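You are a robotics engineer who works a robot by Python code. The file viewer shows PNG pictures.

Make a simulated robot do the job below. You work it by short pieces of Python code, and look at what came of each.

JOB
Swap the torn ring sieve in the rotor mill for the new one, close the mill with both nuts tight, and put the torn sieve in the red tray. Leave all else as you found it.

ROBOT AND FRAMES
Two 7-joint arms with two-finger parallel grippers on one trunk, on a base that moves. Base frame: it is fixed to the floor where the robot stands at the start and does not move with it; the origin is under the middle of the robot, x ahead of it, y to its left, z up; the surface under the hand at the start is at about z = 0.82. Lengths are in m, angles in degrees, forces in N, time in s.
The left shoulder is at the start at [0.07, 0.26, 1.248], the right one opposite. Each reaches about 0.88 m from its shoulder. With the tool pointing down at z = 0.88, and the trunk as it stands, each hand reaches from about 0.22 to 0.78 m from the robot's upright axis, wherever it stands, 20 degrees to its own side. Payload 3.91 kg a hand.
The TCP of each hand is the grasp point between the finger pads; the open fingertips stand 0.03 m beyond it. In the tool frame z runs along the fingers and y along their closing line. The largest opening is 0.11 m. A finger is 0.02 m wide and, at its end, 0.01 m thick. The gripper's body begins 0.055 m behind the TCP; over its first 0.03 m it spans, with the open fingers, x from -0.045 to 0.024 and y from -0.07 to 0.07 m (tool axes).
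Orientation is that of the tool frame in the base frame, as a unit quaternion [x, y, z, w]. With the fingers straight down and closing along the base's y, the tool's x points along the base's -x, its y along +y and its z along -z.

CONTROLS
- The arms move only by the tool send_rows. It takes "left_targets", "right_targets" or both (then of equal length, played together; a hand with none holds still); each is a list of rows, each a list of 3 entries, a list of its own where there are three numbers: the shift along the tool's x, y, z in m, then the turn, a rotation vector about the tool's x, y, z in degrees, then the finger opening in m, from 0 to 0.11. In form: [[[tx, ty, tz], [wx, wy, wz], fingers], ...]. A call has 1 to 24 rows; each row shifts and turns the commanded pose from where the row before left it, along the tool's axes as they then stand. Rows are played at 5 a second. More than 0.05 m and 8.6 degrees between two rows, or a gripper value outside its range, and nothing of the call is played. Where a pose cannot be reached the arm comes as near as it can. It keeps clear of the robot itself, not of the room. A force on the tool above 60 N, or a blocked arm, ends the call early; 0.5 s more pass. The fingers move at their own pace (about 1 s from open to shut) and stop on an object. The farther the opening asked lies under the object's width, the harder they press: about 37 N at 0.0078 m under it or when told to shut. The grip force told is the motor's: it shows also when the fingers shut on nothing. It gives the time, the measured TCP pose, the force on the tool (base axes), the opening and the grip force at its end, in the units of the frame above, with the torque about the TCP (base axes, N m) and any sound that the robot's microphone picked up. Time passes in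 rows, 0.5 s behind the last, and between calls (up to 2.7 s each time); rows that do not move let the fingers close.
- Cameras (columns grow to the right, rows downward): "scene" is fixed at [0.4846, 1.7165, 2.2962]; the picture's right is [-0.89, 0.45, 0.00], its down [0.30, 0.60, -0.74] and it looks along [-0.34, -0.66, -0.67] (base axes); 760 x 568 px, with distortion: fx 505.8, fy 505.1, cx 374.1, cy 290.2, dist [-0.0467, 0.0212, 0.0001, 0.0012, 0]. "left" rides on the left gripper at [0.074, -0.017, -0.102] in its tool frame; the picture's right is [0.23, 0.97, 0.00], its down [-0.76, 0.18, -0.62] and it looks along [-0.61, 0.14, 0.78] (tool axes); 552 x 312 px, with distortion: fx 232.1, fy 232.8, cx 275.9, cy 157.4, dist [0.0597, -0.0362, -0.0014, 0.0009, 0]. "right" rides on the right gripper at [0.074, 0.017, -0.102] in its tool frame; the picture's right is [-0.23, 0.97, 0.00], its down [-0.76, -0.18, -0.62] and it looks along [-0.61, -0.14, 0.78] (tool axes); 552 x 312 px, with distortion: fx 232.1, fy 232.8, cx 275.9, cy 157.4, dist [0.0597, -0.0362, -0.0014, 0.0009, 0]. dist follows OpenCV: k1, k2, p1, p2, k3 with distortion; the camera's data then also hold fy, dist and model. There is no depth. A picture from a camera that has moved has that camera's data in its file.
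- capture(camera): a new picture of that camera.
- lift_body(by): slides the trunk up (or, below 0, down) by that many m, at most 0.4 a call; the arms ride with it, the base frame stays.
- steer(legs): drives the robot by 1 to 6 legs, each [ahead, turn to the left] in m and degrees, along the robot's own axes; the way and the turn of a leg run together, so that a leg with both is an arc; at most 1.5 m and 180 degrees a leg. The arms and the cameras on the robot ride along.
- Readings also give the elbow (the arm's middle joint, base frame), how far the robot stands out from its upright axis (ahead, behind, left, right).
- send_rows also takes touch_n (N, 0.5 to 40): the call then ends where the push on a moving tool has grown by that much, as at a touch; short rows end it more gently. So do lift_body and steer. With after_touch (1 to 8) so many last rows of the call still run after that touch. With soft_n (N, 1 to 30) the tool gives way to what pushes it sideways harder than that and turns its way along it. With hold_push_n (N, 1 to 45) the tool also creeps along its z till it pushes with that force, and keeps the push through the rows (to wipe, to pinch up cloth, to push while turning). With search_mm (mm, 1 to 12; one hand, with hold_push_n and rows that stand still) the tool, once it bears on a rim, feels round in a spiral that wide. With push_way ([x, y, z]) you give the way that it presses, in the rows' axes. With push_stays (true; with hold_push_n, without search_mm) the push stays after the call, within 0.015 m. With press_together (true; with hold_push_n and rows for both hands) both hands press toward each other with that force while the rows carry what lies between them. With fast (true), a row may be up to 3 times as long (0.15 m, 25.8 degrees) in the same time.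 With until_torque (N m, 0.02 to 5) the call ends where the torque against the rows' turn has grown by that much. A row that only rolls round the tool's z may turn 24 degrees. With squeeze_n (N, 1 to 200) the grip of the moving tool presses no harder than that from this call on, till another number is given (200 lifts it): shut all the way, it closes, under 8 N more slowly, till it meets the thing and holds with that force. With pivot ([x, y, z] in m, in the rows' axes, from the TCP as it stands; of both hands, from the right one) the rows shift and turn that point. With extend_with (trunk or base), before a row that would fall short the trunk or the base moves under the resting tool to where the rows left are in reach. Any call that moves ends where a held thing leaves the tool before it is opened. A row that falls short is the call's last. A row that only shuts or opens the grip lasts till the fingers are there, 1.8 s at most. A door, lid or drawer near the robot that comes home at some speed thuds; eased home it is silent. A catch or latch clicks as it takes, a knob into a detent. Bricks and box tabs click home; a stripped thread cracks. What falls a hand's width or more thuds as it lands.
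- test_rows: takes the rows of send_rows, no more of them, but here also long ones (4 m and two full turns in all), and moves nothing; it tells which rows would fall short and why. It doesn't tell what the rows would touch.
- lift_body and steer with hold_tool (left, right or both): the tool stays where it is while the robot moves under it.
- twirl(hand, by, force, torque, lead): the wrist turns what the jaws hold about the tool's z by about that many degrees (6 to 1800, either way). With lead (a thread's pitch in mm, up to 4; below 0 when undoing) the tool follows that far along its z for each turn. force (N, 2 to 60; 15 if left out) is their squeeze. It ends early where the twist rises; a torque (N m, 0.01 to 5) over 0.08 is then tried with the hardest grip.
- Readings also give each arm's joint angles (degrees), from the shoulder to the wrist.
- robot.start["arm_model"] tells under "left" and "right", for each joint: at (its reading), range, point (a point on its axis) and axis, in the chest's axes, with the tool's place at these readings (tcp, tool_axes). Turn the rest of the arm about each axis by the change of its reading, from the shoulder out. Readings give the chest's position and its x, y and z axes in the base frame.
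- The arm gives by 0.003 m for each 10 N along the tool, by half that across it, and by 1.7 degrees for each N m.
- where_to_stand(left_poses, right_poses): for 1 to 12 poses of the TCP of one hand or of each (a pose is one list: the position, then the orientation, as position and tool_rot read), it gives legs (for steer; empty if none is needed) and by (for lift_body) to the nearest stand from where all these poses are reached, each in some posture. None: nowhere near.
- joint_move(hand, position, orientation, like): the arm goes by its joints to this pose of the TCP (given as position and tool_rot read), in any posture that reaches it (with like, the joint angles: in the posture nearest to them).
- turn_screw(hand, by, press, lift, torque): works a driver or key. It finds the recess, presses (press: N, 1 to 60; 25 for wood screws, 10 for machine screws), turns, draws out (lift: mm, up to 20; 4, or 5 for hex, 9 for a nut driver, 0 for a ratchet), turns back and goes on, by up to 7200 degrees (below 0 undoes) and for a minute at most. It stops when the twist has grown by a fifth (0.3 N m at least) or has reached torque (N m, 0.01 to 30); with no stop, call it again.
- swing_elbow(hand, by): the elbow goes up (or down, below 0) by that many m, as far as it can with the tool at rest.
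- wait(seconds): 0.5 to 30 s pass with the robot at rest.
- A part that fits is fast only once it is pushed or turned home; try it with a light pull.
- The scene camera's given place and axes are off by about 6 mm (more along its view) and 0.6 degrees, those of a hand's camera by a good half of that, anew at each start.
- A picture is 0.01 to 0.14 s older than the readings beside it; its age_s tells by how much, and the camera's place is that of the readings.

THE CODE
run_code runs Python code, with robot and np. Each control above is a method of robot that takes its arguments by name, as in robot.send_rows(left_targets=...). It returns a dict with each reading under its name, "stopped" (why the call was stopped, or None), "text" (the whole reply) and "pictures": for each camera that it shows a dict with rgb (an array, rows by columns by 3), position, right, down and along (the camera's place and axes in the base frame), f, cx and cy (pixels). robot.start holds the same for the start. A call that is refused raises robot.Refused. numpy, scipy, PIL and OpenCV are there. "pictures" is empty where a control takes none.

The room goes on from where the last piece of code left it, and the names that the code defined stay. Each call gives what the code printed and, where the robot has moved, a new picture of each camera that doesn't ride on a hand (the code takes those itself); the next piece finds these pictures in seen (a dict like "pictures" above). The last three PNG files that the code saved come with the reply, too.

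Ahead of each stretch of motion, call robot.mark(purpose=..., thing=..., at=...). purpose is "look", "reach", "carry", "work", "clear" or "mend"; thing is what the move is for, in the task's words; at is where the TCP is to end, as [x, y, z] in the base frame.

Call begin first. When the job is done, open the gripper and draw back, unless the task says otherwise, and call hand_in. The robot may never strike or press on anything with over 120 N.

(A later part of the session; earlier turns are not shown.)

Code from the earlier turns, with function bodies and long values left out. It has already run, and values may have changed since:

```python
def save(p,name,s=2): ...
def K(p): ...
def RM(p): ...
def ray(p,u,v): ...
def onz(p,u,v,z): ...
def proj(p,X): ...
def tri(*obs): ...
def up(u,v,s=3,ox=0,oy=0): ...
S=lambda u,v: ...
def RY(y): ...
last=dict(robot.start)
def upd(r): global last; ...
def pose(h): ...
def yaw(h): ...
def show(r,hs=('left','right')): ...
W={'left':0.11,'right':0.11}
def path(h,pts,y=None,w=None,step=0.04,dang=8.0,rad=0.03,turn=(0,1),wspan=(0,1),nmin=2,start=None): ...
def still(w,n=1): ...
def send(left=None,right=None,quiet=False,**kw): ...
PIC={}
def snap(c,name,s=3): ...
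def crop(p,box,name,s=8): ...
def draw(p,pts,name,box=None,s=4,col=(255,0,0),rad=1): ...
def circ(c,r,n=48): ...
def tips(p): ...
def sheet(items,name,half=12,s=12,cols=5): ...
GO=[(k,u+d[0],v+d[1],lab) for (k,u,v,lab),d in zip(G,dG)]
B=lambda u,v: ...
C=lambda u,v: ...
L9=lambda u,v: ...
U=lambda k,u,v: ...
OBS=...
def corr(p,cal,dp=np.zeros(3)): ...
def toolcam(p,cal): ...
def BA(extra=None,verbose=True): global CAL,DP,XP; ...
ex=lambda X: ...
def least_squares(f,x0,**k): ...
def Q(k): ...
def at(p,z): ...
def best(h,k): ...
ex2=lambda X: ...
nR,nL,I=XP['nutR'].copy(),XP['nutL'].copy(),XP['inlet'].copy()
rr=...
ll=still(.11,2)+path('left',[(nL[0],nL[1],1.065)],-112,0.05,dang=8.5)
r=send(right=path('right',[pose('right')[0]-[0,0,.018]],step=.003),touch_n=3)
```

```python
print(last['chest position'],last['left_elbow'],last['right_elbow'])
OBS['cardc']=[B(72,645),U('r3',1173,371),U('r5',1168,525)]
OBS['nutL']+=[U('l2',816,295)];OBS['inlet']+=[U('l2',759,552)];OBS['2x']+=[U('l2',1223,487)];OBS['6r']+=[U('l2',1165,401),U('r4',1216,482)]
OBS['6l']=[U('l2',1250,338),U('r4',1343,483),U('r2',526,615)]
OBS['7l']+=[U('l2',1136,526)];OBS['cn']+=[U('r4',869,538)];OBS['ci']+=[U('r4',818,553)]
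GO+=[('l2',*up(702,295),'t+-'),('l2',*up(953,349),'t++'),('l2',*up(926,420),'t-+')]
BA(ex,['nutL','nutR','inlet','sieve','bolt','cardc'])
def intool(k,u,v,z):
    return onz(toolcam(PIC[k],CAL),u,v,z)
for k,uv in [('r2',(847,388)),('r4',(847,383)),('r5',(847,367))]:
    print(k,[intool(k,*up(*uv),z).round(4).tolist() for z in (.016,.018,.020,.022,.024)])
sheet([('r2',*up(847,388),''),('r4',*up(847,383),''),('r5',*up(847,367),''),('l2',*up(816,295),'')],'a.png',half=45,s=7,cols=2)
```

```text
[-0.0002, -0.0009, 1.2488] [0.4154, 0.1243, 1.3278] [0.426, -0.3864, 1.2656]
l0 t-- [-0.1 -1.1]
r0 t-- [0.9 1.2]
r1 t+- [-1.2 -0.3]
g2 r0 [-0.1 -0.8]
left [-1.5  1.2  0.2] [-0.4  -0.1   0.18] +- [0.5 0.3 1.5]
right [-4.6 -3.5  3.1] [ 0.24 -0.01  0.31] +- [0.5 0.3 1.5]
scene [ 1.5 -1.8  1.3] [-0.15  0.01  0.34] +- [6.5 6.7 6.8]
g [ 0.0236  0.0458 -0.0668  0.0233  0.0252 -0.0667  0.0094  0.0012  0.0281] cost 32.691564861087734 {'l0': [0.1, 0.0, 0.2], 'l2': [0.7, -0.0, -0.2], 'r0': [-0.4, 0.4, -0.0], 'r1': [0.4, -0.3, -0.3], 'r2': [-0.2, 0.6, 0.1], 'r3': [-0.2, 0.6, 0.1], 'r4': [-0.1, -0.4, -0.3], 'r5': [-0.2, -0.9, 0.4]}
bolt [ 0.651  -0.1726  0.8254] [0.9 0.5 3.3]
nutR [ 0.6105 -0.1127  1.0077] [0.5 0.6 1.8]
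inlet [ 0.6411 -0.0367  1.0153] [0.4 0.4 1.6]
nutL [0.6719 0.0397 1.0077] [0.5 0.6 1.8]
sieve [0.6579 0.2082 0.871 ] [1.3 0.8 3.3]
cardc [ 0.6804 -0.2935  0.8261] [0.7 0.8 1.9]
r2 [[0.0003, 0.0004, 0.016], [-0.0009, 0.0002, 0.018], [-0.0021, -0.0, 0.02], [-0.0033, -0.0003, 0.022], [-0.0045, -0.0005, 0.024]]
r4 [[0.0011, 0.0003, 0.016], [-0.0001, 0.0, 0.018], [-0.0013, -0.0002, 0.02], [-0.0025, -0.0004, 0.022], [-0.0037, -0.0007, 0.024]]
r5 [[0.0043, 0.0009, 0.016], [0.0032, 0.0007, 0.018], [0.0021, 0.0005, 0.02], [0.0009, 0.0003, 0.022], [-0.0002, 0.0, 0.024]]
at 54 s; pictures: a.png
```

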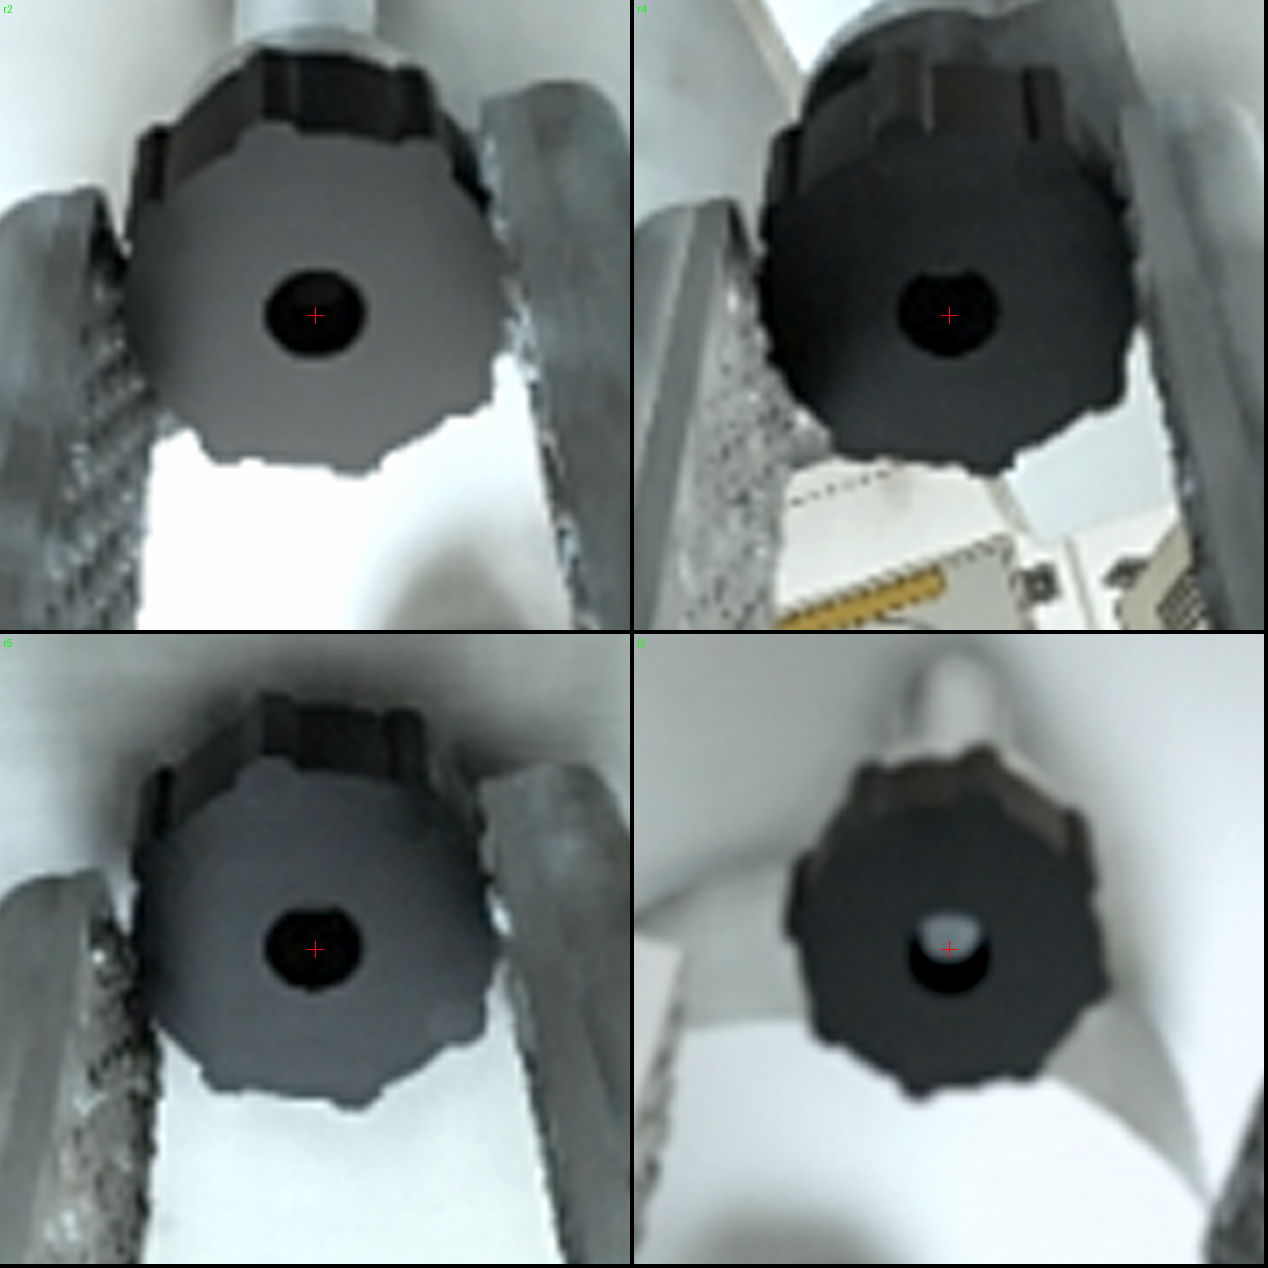

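```python
nR,nL,I=XP['nutR'].copy(),XP['nutL'].copy(),XP['inlet'].copy()
def bq(h,k):
    t,R=best(h,k); return t+DP.get(k,0),R
pR=bq('right','r5')[0]; print(pR)
robot.mark(purpose='reach',thing='left nut',at=[nL[0],nL[1],1.021])
W['right']=0.05
rr=still(0.05,2)+path('right',[at(pR,0.95),(0.585,-0.245,1.06)],-50,0.055,start=bq('right','r5'),turn=(.3,1))
ll=path('left',[at(nL,1.045),at(nL,1.021)],-112,0.046,step=.012,start=bq('left','l2'))
r=send(left=ll,right=rr)
snap('right','r6');snap('left','l3');print(best('left','l3')[0])
```

```text
[ 0.57857297 -0.26114526  0.86844472]
t 55.9 stopped: None
left [0.6713, 0.0394, 1.0211] ypr [-112.02   -0.19   -0.13] F [0.6, 0.1, 0.5] T [-0.01, 0.01, 0.02] w 0.0471 g 0.0 q [102.8, -17.0, -143.8, 35.3, -59.9, 52.9, 39.1]
right [0.5862, -0.2444, 1.058] ypr [-5.016e+01  4.000e-02  3.600e-01] F [0.7, -1.1, -0.5] T [0.04, 0.0, 0.02] w 0.0541 g 0.1 q [116.6, 23.3, -126.2, 88.4, -65.3, 24.9, -157.0]
  | left joints allow a turn about the tool's z of: [220.0, -150.0]
  | right joints allow a turn about the tool's z of: [330.0, -20.0]
[0.67146945 0.0389173  1.02062495]
at 56 s; pictures: scene, r6.png, l3.png
```

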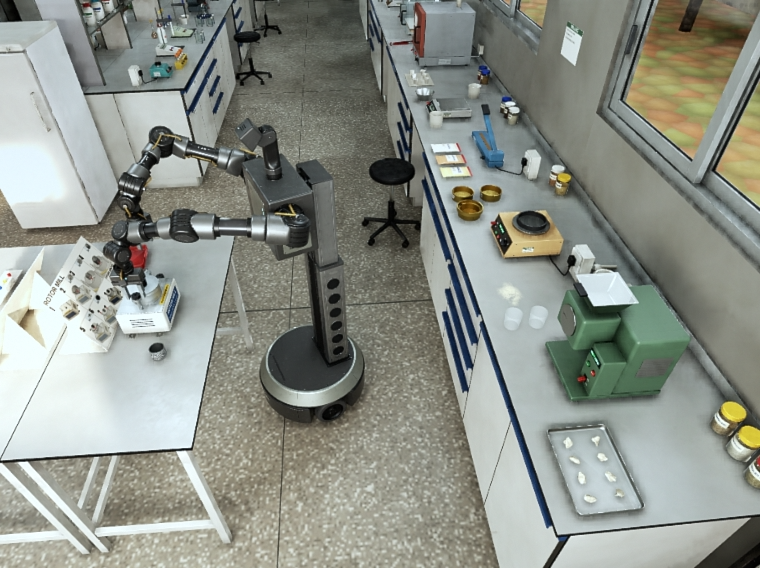

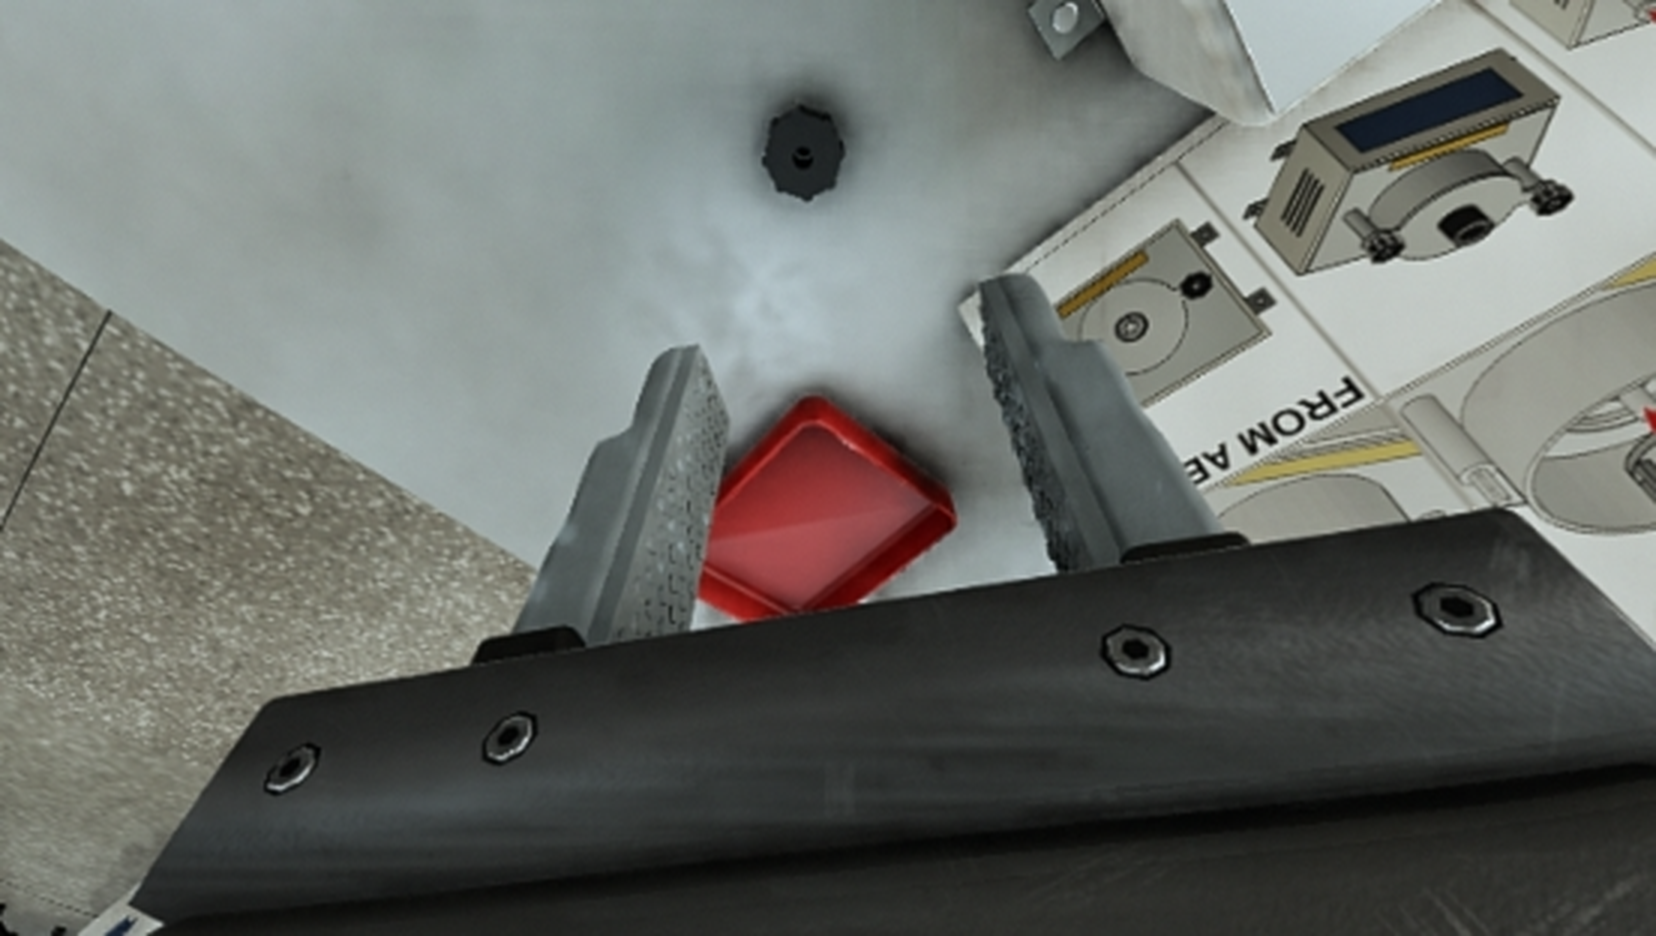

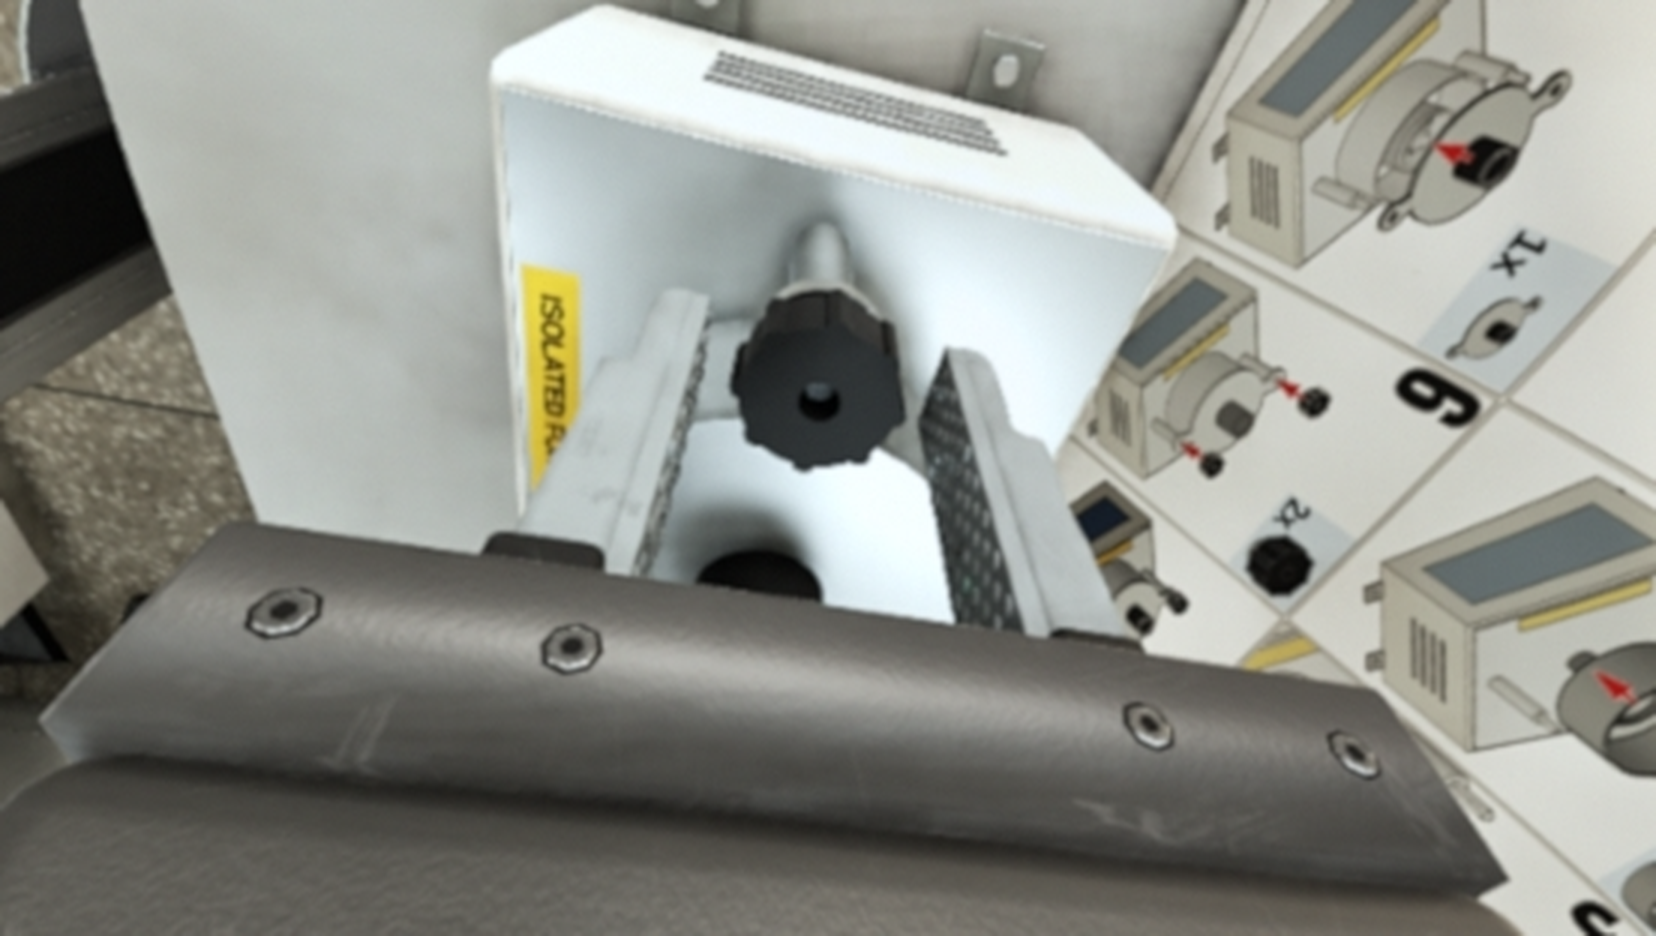

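```python
print(intool('l3',*up(819,401),.013),onz(Q('r6'),*up(803,156),.845))
robot.mark(purpose='work',thing='left nut',at=[nL[0],nL[1],1.03])
r=upd(robot.twirl(hand='left',by=-1800,force=25,torque=1.5,lead=-1.25)); show(r,['left']); W['left']=r['left_width']
snap('left','l4');print(best('left','l4')[0])
```

```text
[ 0.00042349 -0.00016761  0.013     ] [ 0.57825598 -0.25900937  0.845     ]
t 108.5 stopped: it has come off its thread and is still held
left [0.6719, 0.0392, 1.0306] ypr [ 7.79  0.26 -0.44] F [0.2, -0.5, -0.5] T [-0.01, -0.03, -0.02] w 0.0311 g 21.4 q [100.1, -19.6, -143.7, 25.1, -68.8, 55.7, 148.9]
  | fingers rolled: -1200.0
  | strokes: 8
  | stopped: it has come off its thread and is still held
[0.67169473 0.03922218 1.03086257]
at 109 s; pictures: scene, l4.png
```

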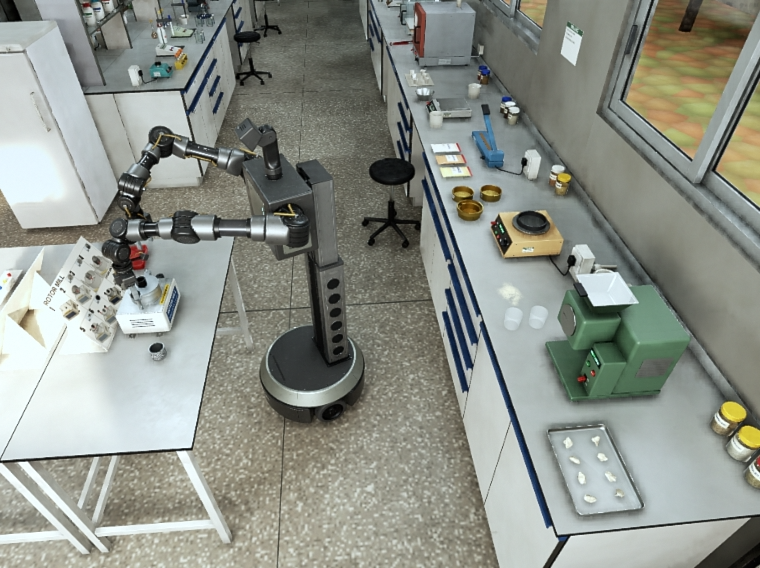

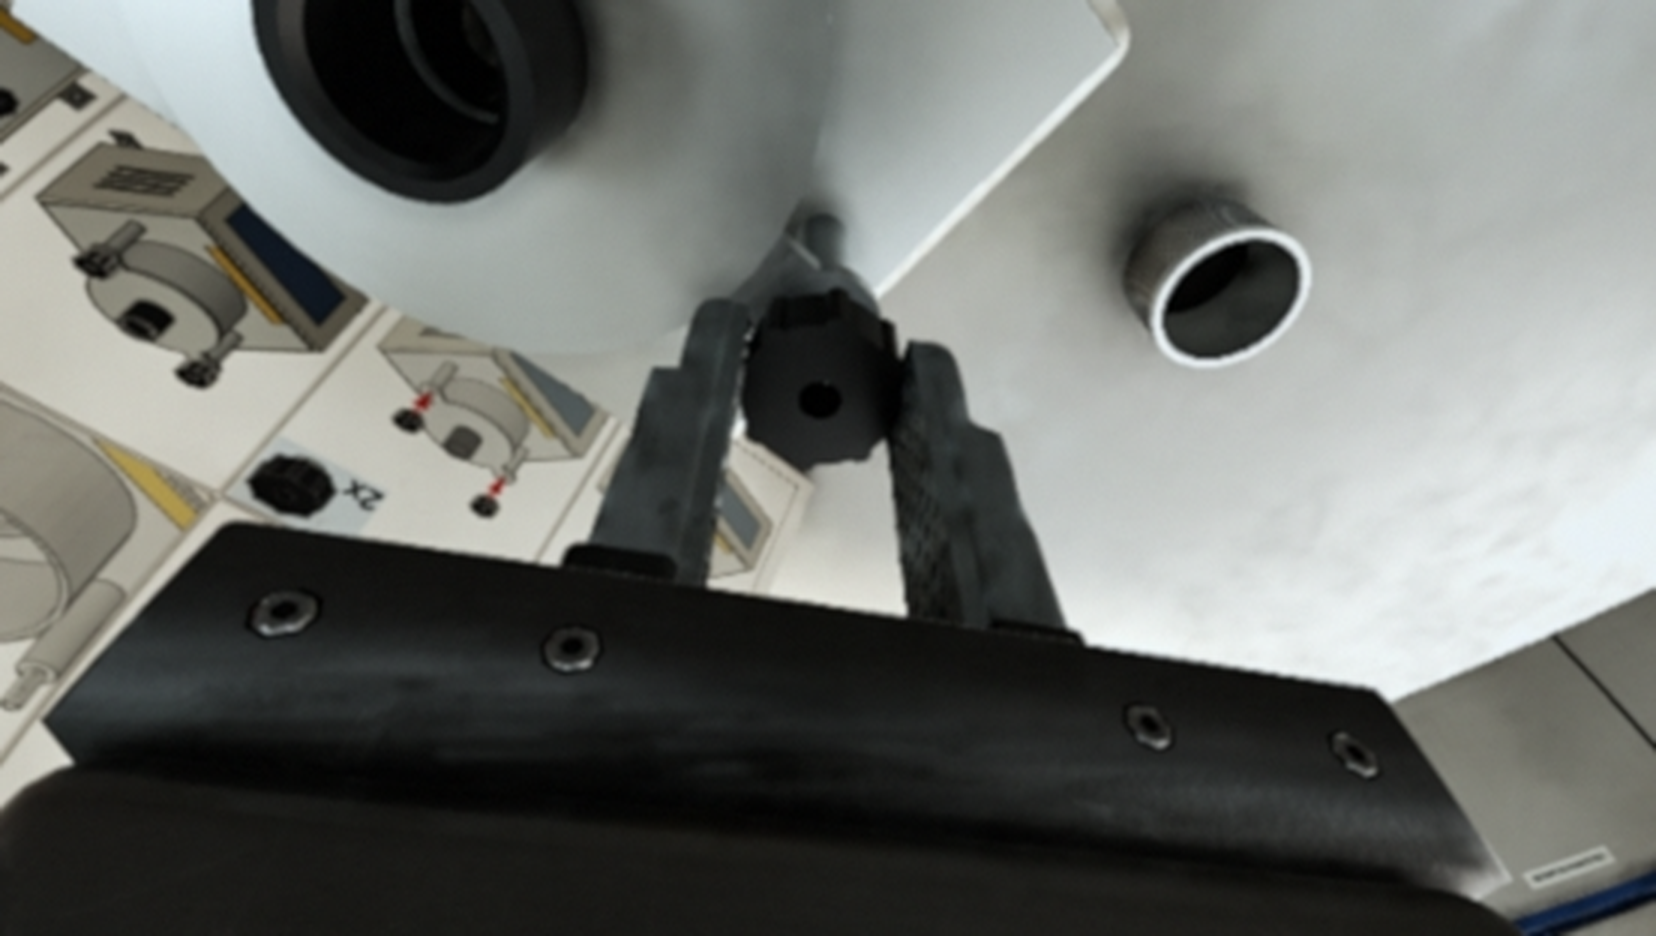

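```python
W['left']=0.0
def vert(h,ds,w,R=None):
    R=R or pose(h)[1]; return [[R.inv().apply([0,0,d]).tolist(),[0,0,0],w] for d in ds]
t,R=best('left','l4'); ds=[.002,.003,.004,.005,.007]
ll=vert('left',ds,0.0)+path('left',[at(t,1.07),(0.57,0.24,1.03),(0.57,0.24,0.866)],-10,0.0,rad=.04,start=(t+[0,0,sum(ds)],R),turn=(.1,.8))
rr=still(W['right'],8)+path('right',[at(I,1.075)],-35,0.055,start=best('right','r6'))
print(len(rr),len(ll),robot.test_rows(right_targets=rr)['text'],robot.test_rows(left_targets=ll)['text'])
robot.mark(purpose='carry',thing='left nut',at=[0.57,0.24,0.858])
r=send(left=ll,right=rr,squeeze_n=25)
if not r['stopped']:
    r=send(left=vert('left',[-.003]*5,0.0),touch_n=3)
snap('right','r7');snap('left','l5');print(best('left','l5')[0])
```

```text
15 17 right hand would fall short: row 13, 14, 15 (row 13: the arm would meet the other arm; short by 0.007 m and 1.0 degrees; no clear posture reaches the last pose from here; it does with the base 0.1 m ahead and 0.0 to the left and the trunk moved by 0.15; it does with the tool turned by [30.0, 5.0, 0.0] degrees about the base axes; with extend_with the robot looks for a place from which the rows are in reach) every row is in reach
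t 112.6 stopped: None
left [0.5681, 0.2396, 0.8656] ypr [-9.87  0.12  0.1 ] F [0.5, 0.6, 0.5] T [-0.01, 0.03, -0.02] w 0.0311 g 20.9 q [93.1, 23.4, -123.8, 83.7, -57.9, 6.3, 141.3]
right [0.6395, -0.0382, 1.0743] ypr [-34.91   0.29   0.15] F [-0.2, -0.5, 0.2] T [-0.03, 0.01, 0.01] w 0.0541 g 0.1 q [112.0, -11.1, -132.5, 51.7, -64.2, 45.5, -169.9]
  | left joints allow a turn about the tool's z of: [320.0, -40.0]
  | right joints allow a turn about the tool's z of: [360.0, -20.0]
t 114.1 stopped: stopped in row 5 (left hand): the force on the tool changed by as much as was asked; the commanded pose now lies on the row's line, as far along as the tool got
left [0.5687, 0.2407, 0.8581] ypr [-9.98  0.11 -0.01] F [-0.1, 0.1, 0.6] T [0.01, -0.01, 0.04] w 0.0311 g 21.7 q [92.0, 23.2, -123.8, 82.7, -57.4, 5.9, 140.7]
  | left joints allow a turn about the tool's z of: [320.0, -40.0]
  | stopped in row 5 (left hand): the force on the tool changed by as much as was asked; the commanded pose now lies on the row's line, as far along as the tool got
[0.56883398 0.2401183  0.85722987]
at 114 s; pictures: scene, r7.png, l5.png
```

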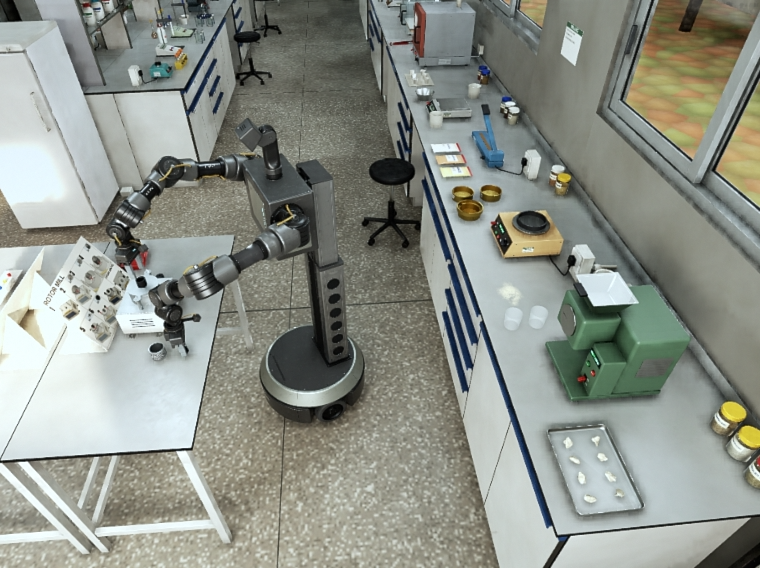

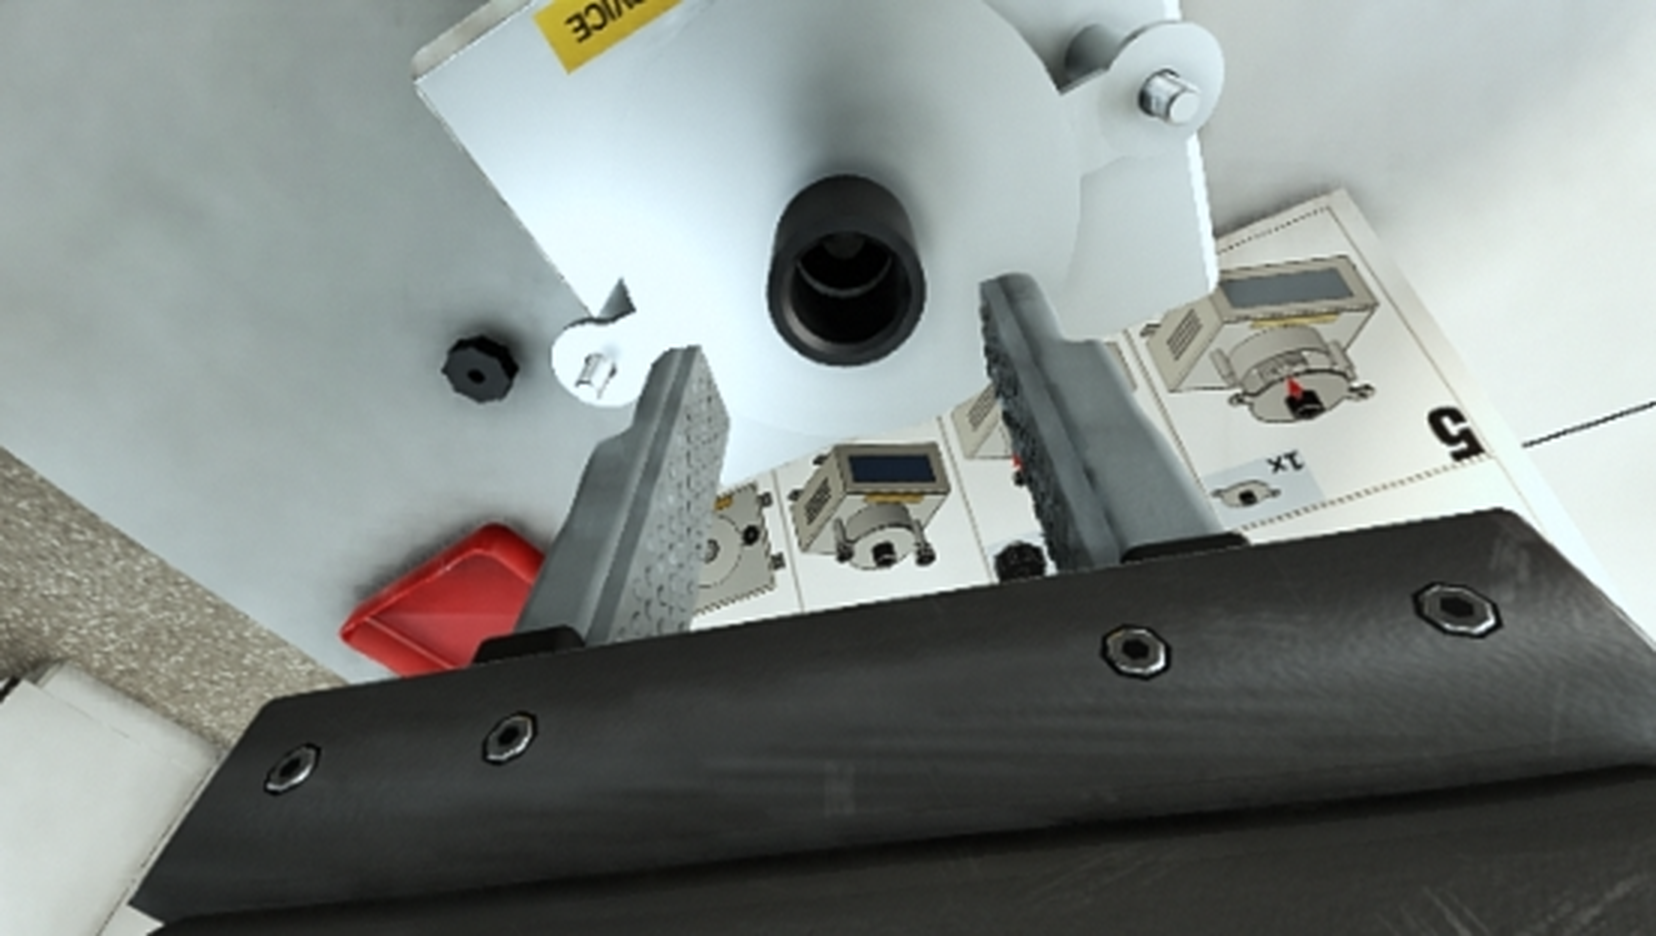

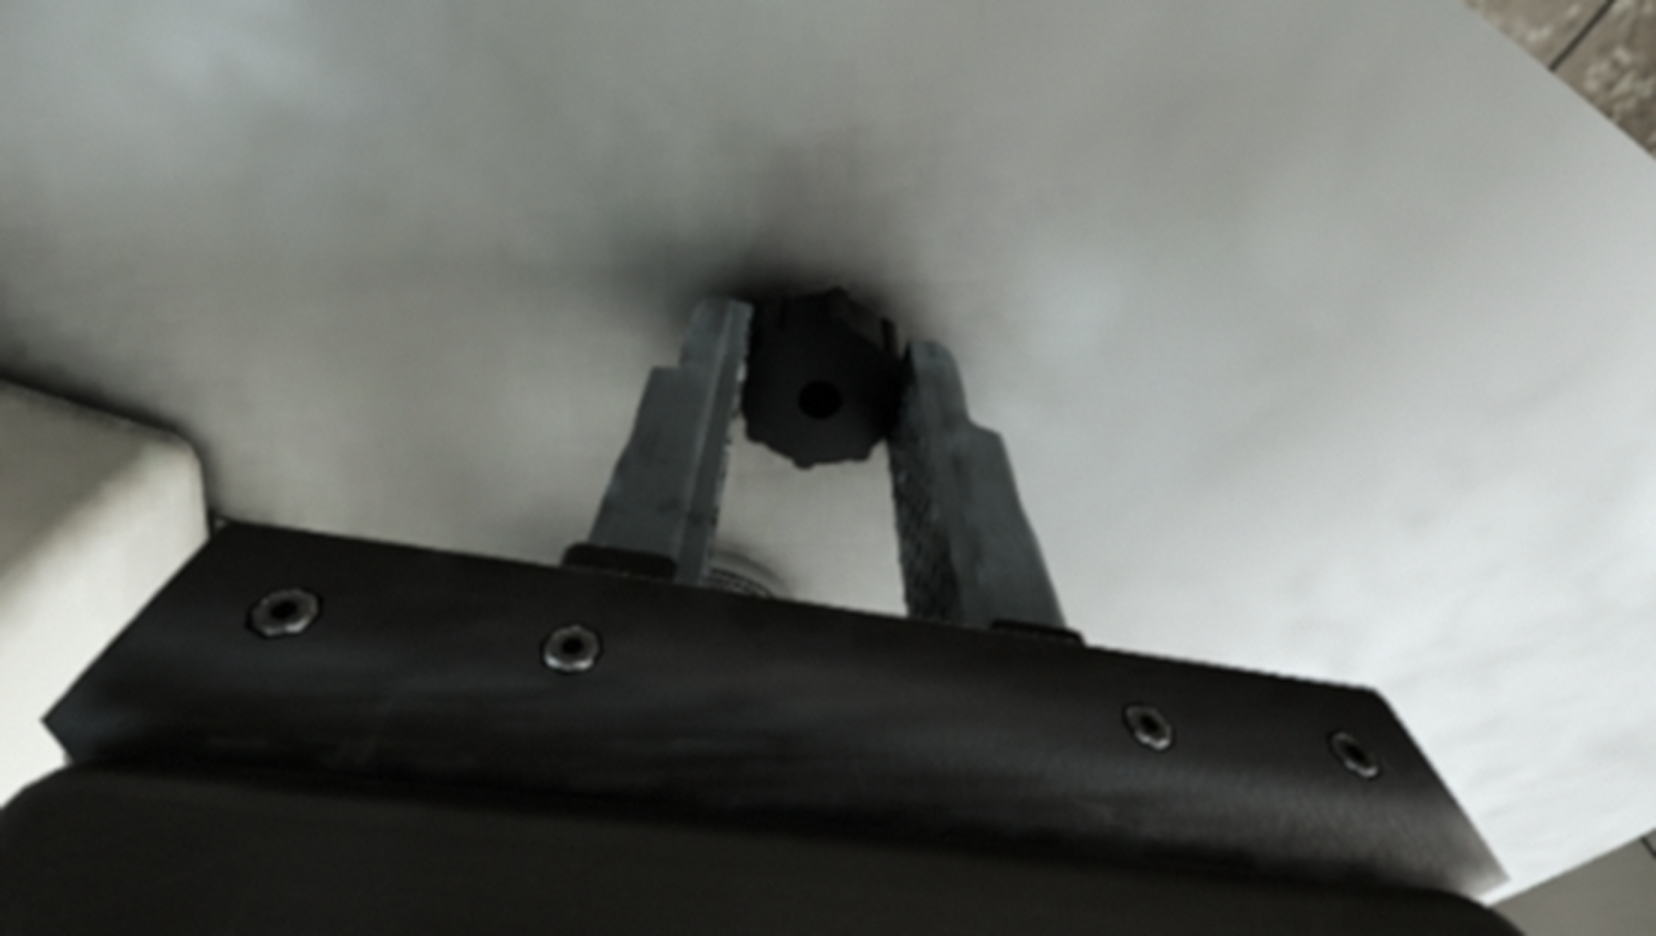

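```python
pL=best('left','l5')[0]; SV=XP['sieve'].copy()
print(onz(Q('r7'),*up(847,290),I[2]),onz(Q('r7'),*up(1184,108),1.002))
W['left']=0.048
ll=still(0.048,2)+path('left',[at(pL,0.95),(SV[0],SV[1],0.95)],-20,0.08,start=best('left','l5'),turn=(.3,1),wspan=(.2,1),step=.035)
rr=path('right',[at(I,1.055),at(I,1.021)],-37,0.052,step=.014,start=best('right','r7'))
rr=rr+still(0.052,1)+still(0.0,1)
robot.mark(purpose='reach',thing='mill lid',at=[I[0],I[1],1.021])
r=send(left=ll,right=rr,squeeze_n=30)
snap('right','r8');snap('left','l6');print(best('right','r8')[0])
```

```text
[ 0.63996835 -0.03612498  1.0152968 ] [0.67110917 0.0388318  1.002     ]
t 117.0 stopped: None
left [0.6581, 0.2076, 0.9501] ypr [-19.81  -0.36  -0.05] F [-0.1, 0.8, 0.3] T [0.03, -0.03, -0.01] w 0.0799 g 0.1 q [99.2, 10.6, -126.9, 59.1, -63.0, 25.1, 121.9]
right [0.6403, -0.0353, 1.0201] ypr [-36.83   0.11  -0.04] F [1.3, 0.8, -0.2] T [0.0, -0.06, -0.04] w 0.0366 g 29.9 q [106.7, -10.5, -131.8, 52.6, -61.8, 39.5, -166.1]
  | left joints allow a turn about the tool's z of: [300.0, -60.0]
  | right joints allow a turn about the tool's z of: [350.0, -20.0]
[ 0.64116582 -0.03674272  1.02038233]
at 117 s; pictures: scene, r8.png, l6.png
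```

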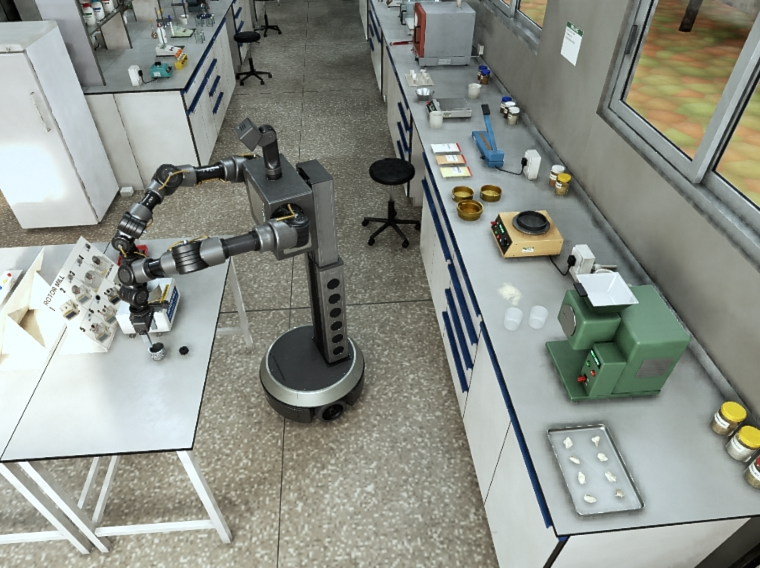

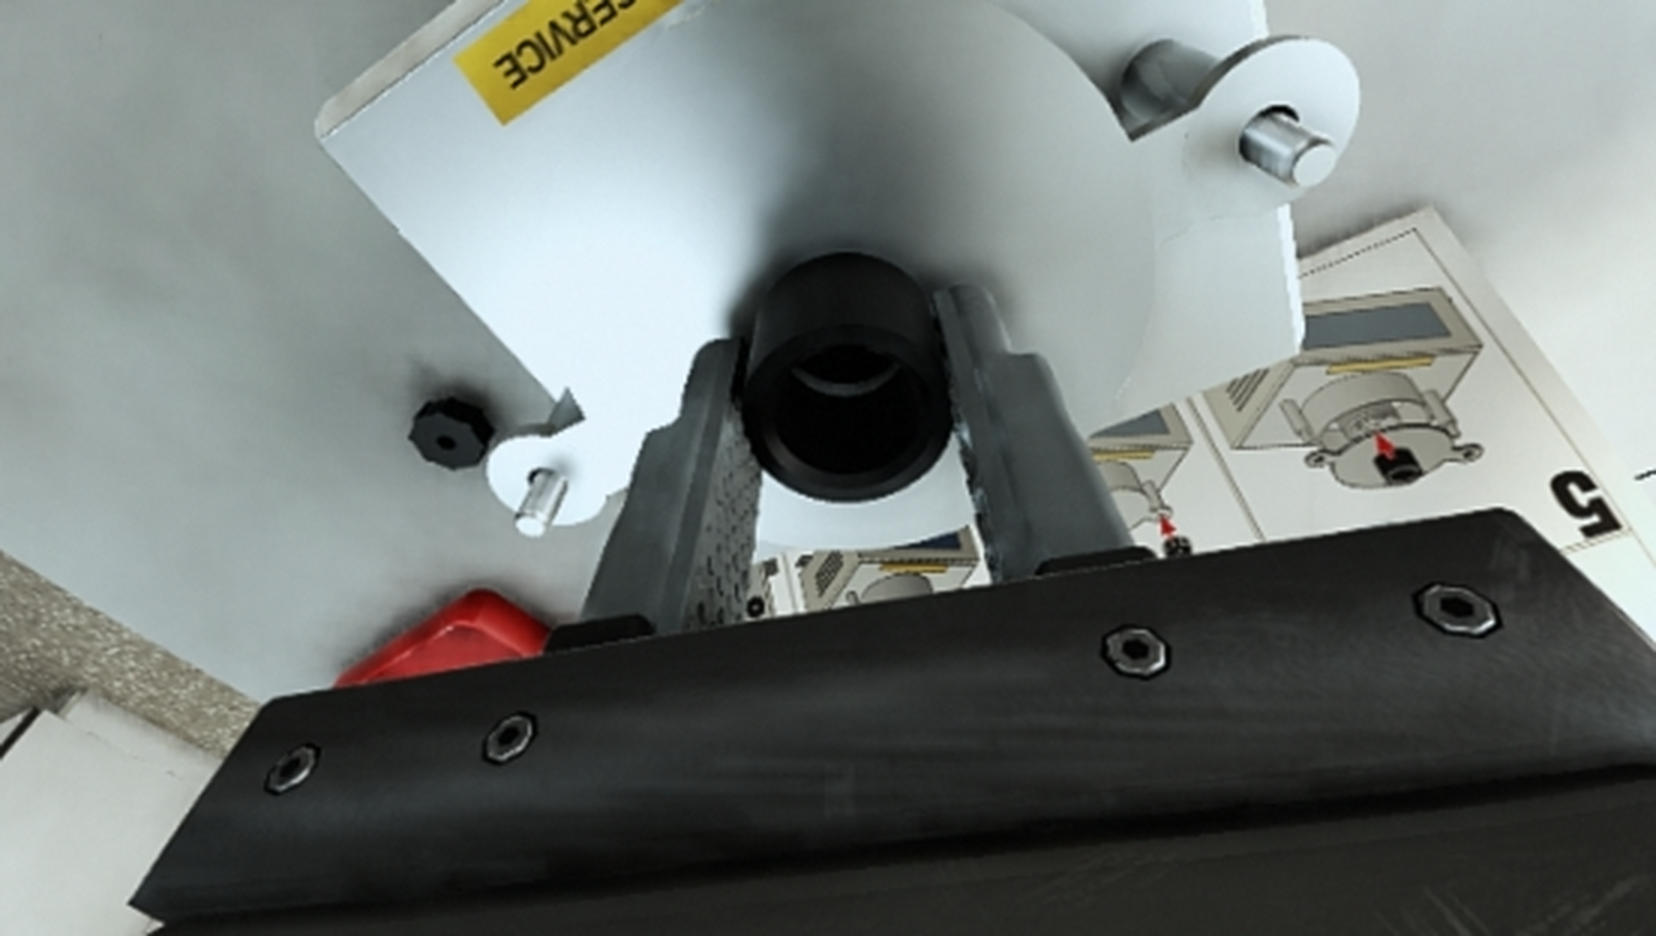

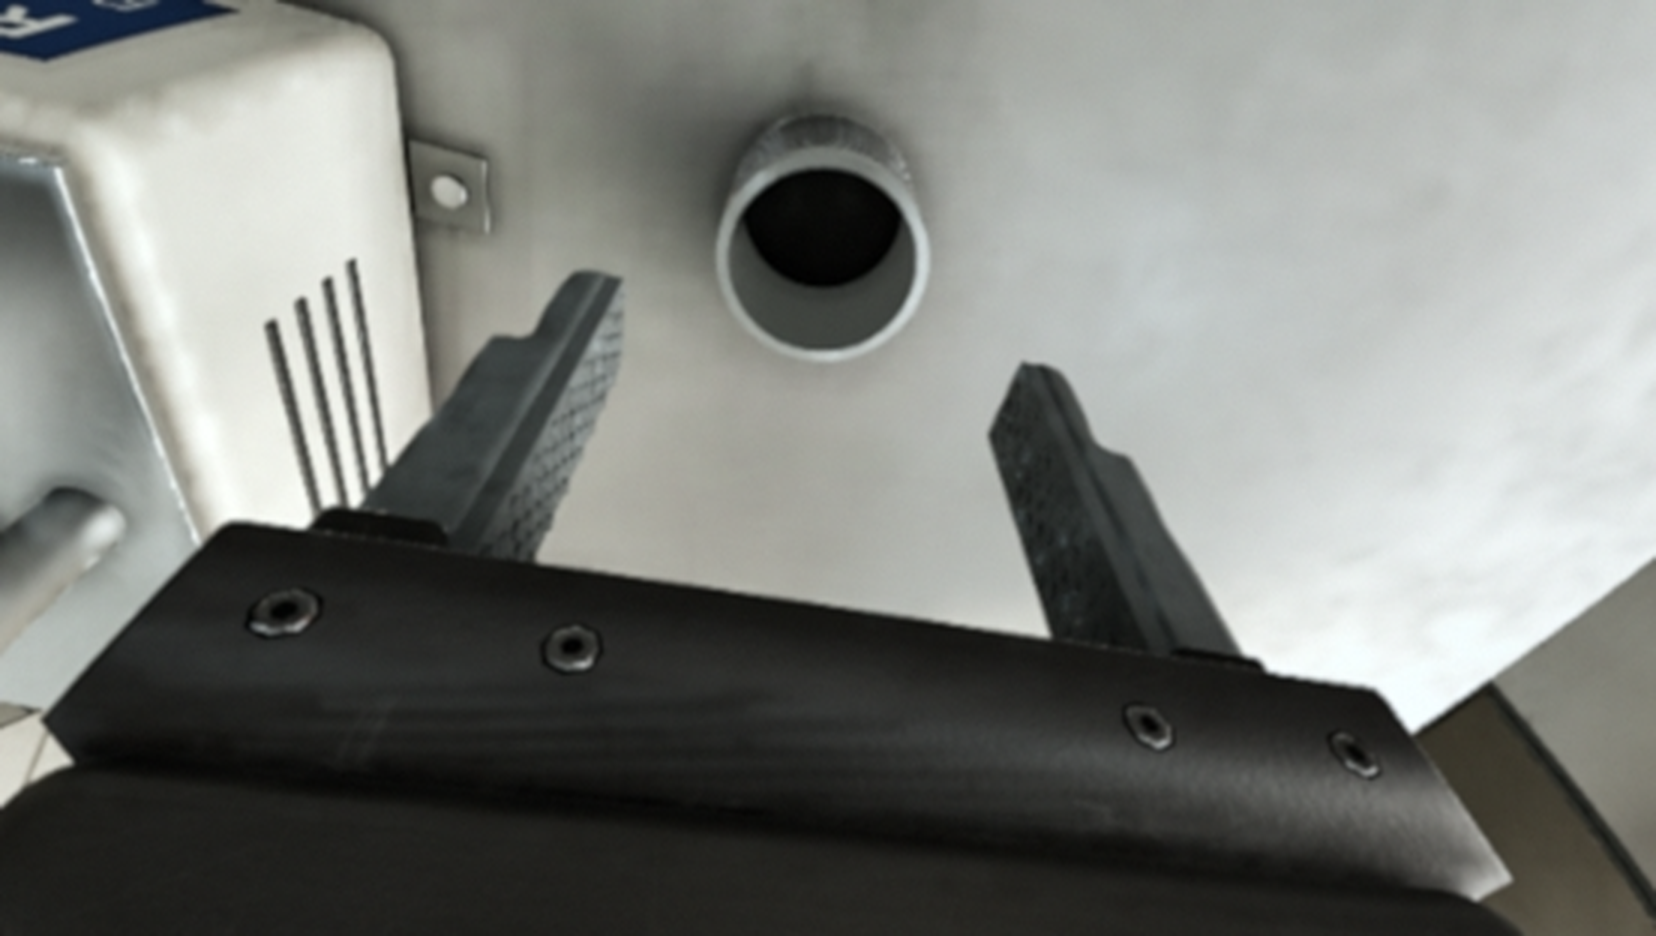

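```python
robot.mark(purpose='carry',thing='mill lid',at=[0.45,-0.27,0.862])
r=send(right=vert('right',[.002,.003,.003,.004,.004,.005,.007,.010,.012],0.0))
snap('right','r9');print(best('right','r9')[0]);crop(r['pictures']['scene'],(90,250,210,370),'s.png',8)
```

```text
t 119.4 stopped: None
right [0.6419, -0.0379, 1.0717] ypr [-36.83   0.11  -0.04] F [-0.5, -0.1, -4.0] T [0.02, -0.01, 0.01] w 0.0366 g 29.8 q [111.9, -11.5, -133.3, 51.4, -63.7, 45.8, -167.8]
  | right joints allow a turn about the tool's z of: [350.0, -20.0]
[ 0.64276582 -0.03736272  1.07216233]
Traceback (most recent call last):
  File "code19", line 4, in <module>
    snap('right','r9');print(best('right','r9')[0]);crop(r['pictures']['scene'],(90,250,210,370),'s.png',8)
                                                         ~~~~~~~~~~~~~^^^^^^^^^
KeyError: 'scene'
at 119 s; pictures: scene, r9.png
```

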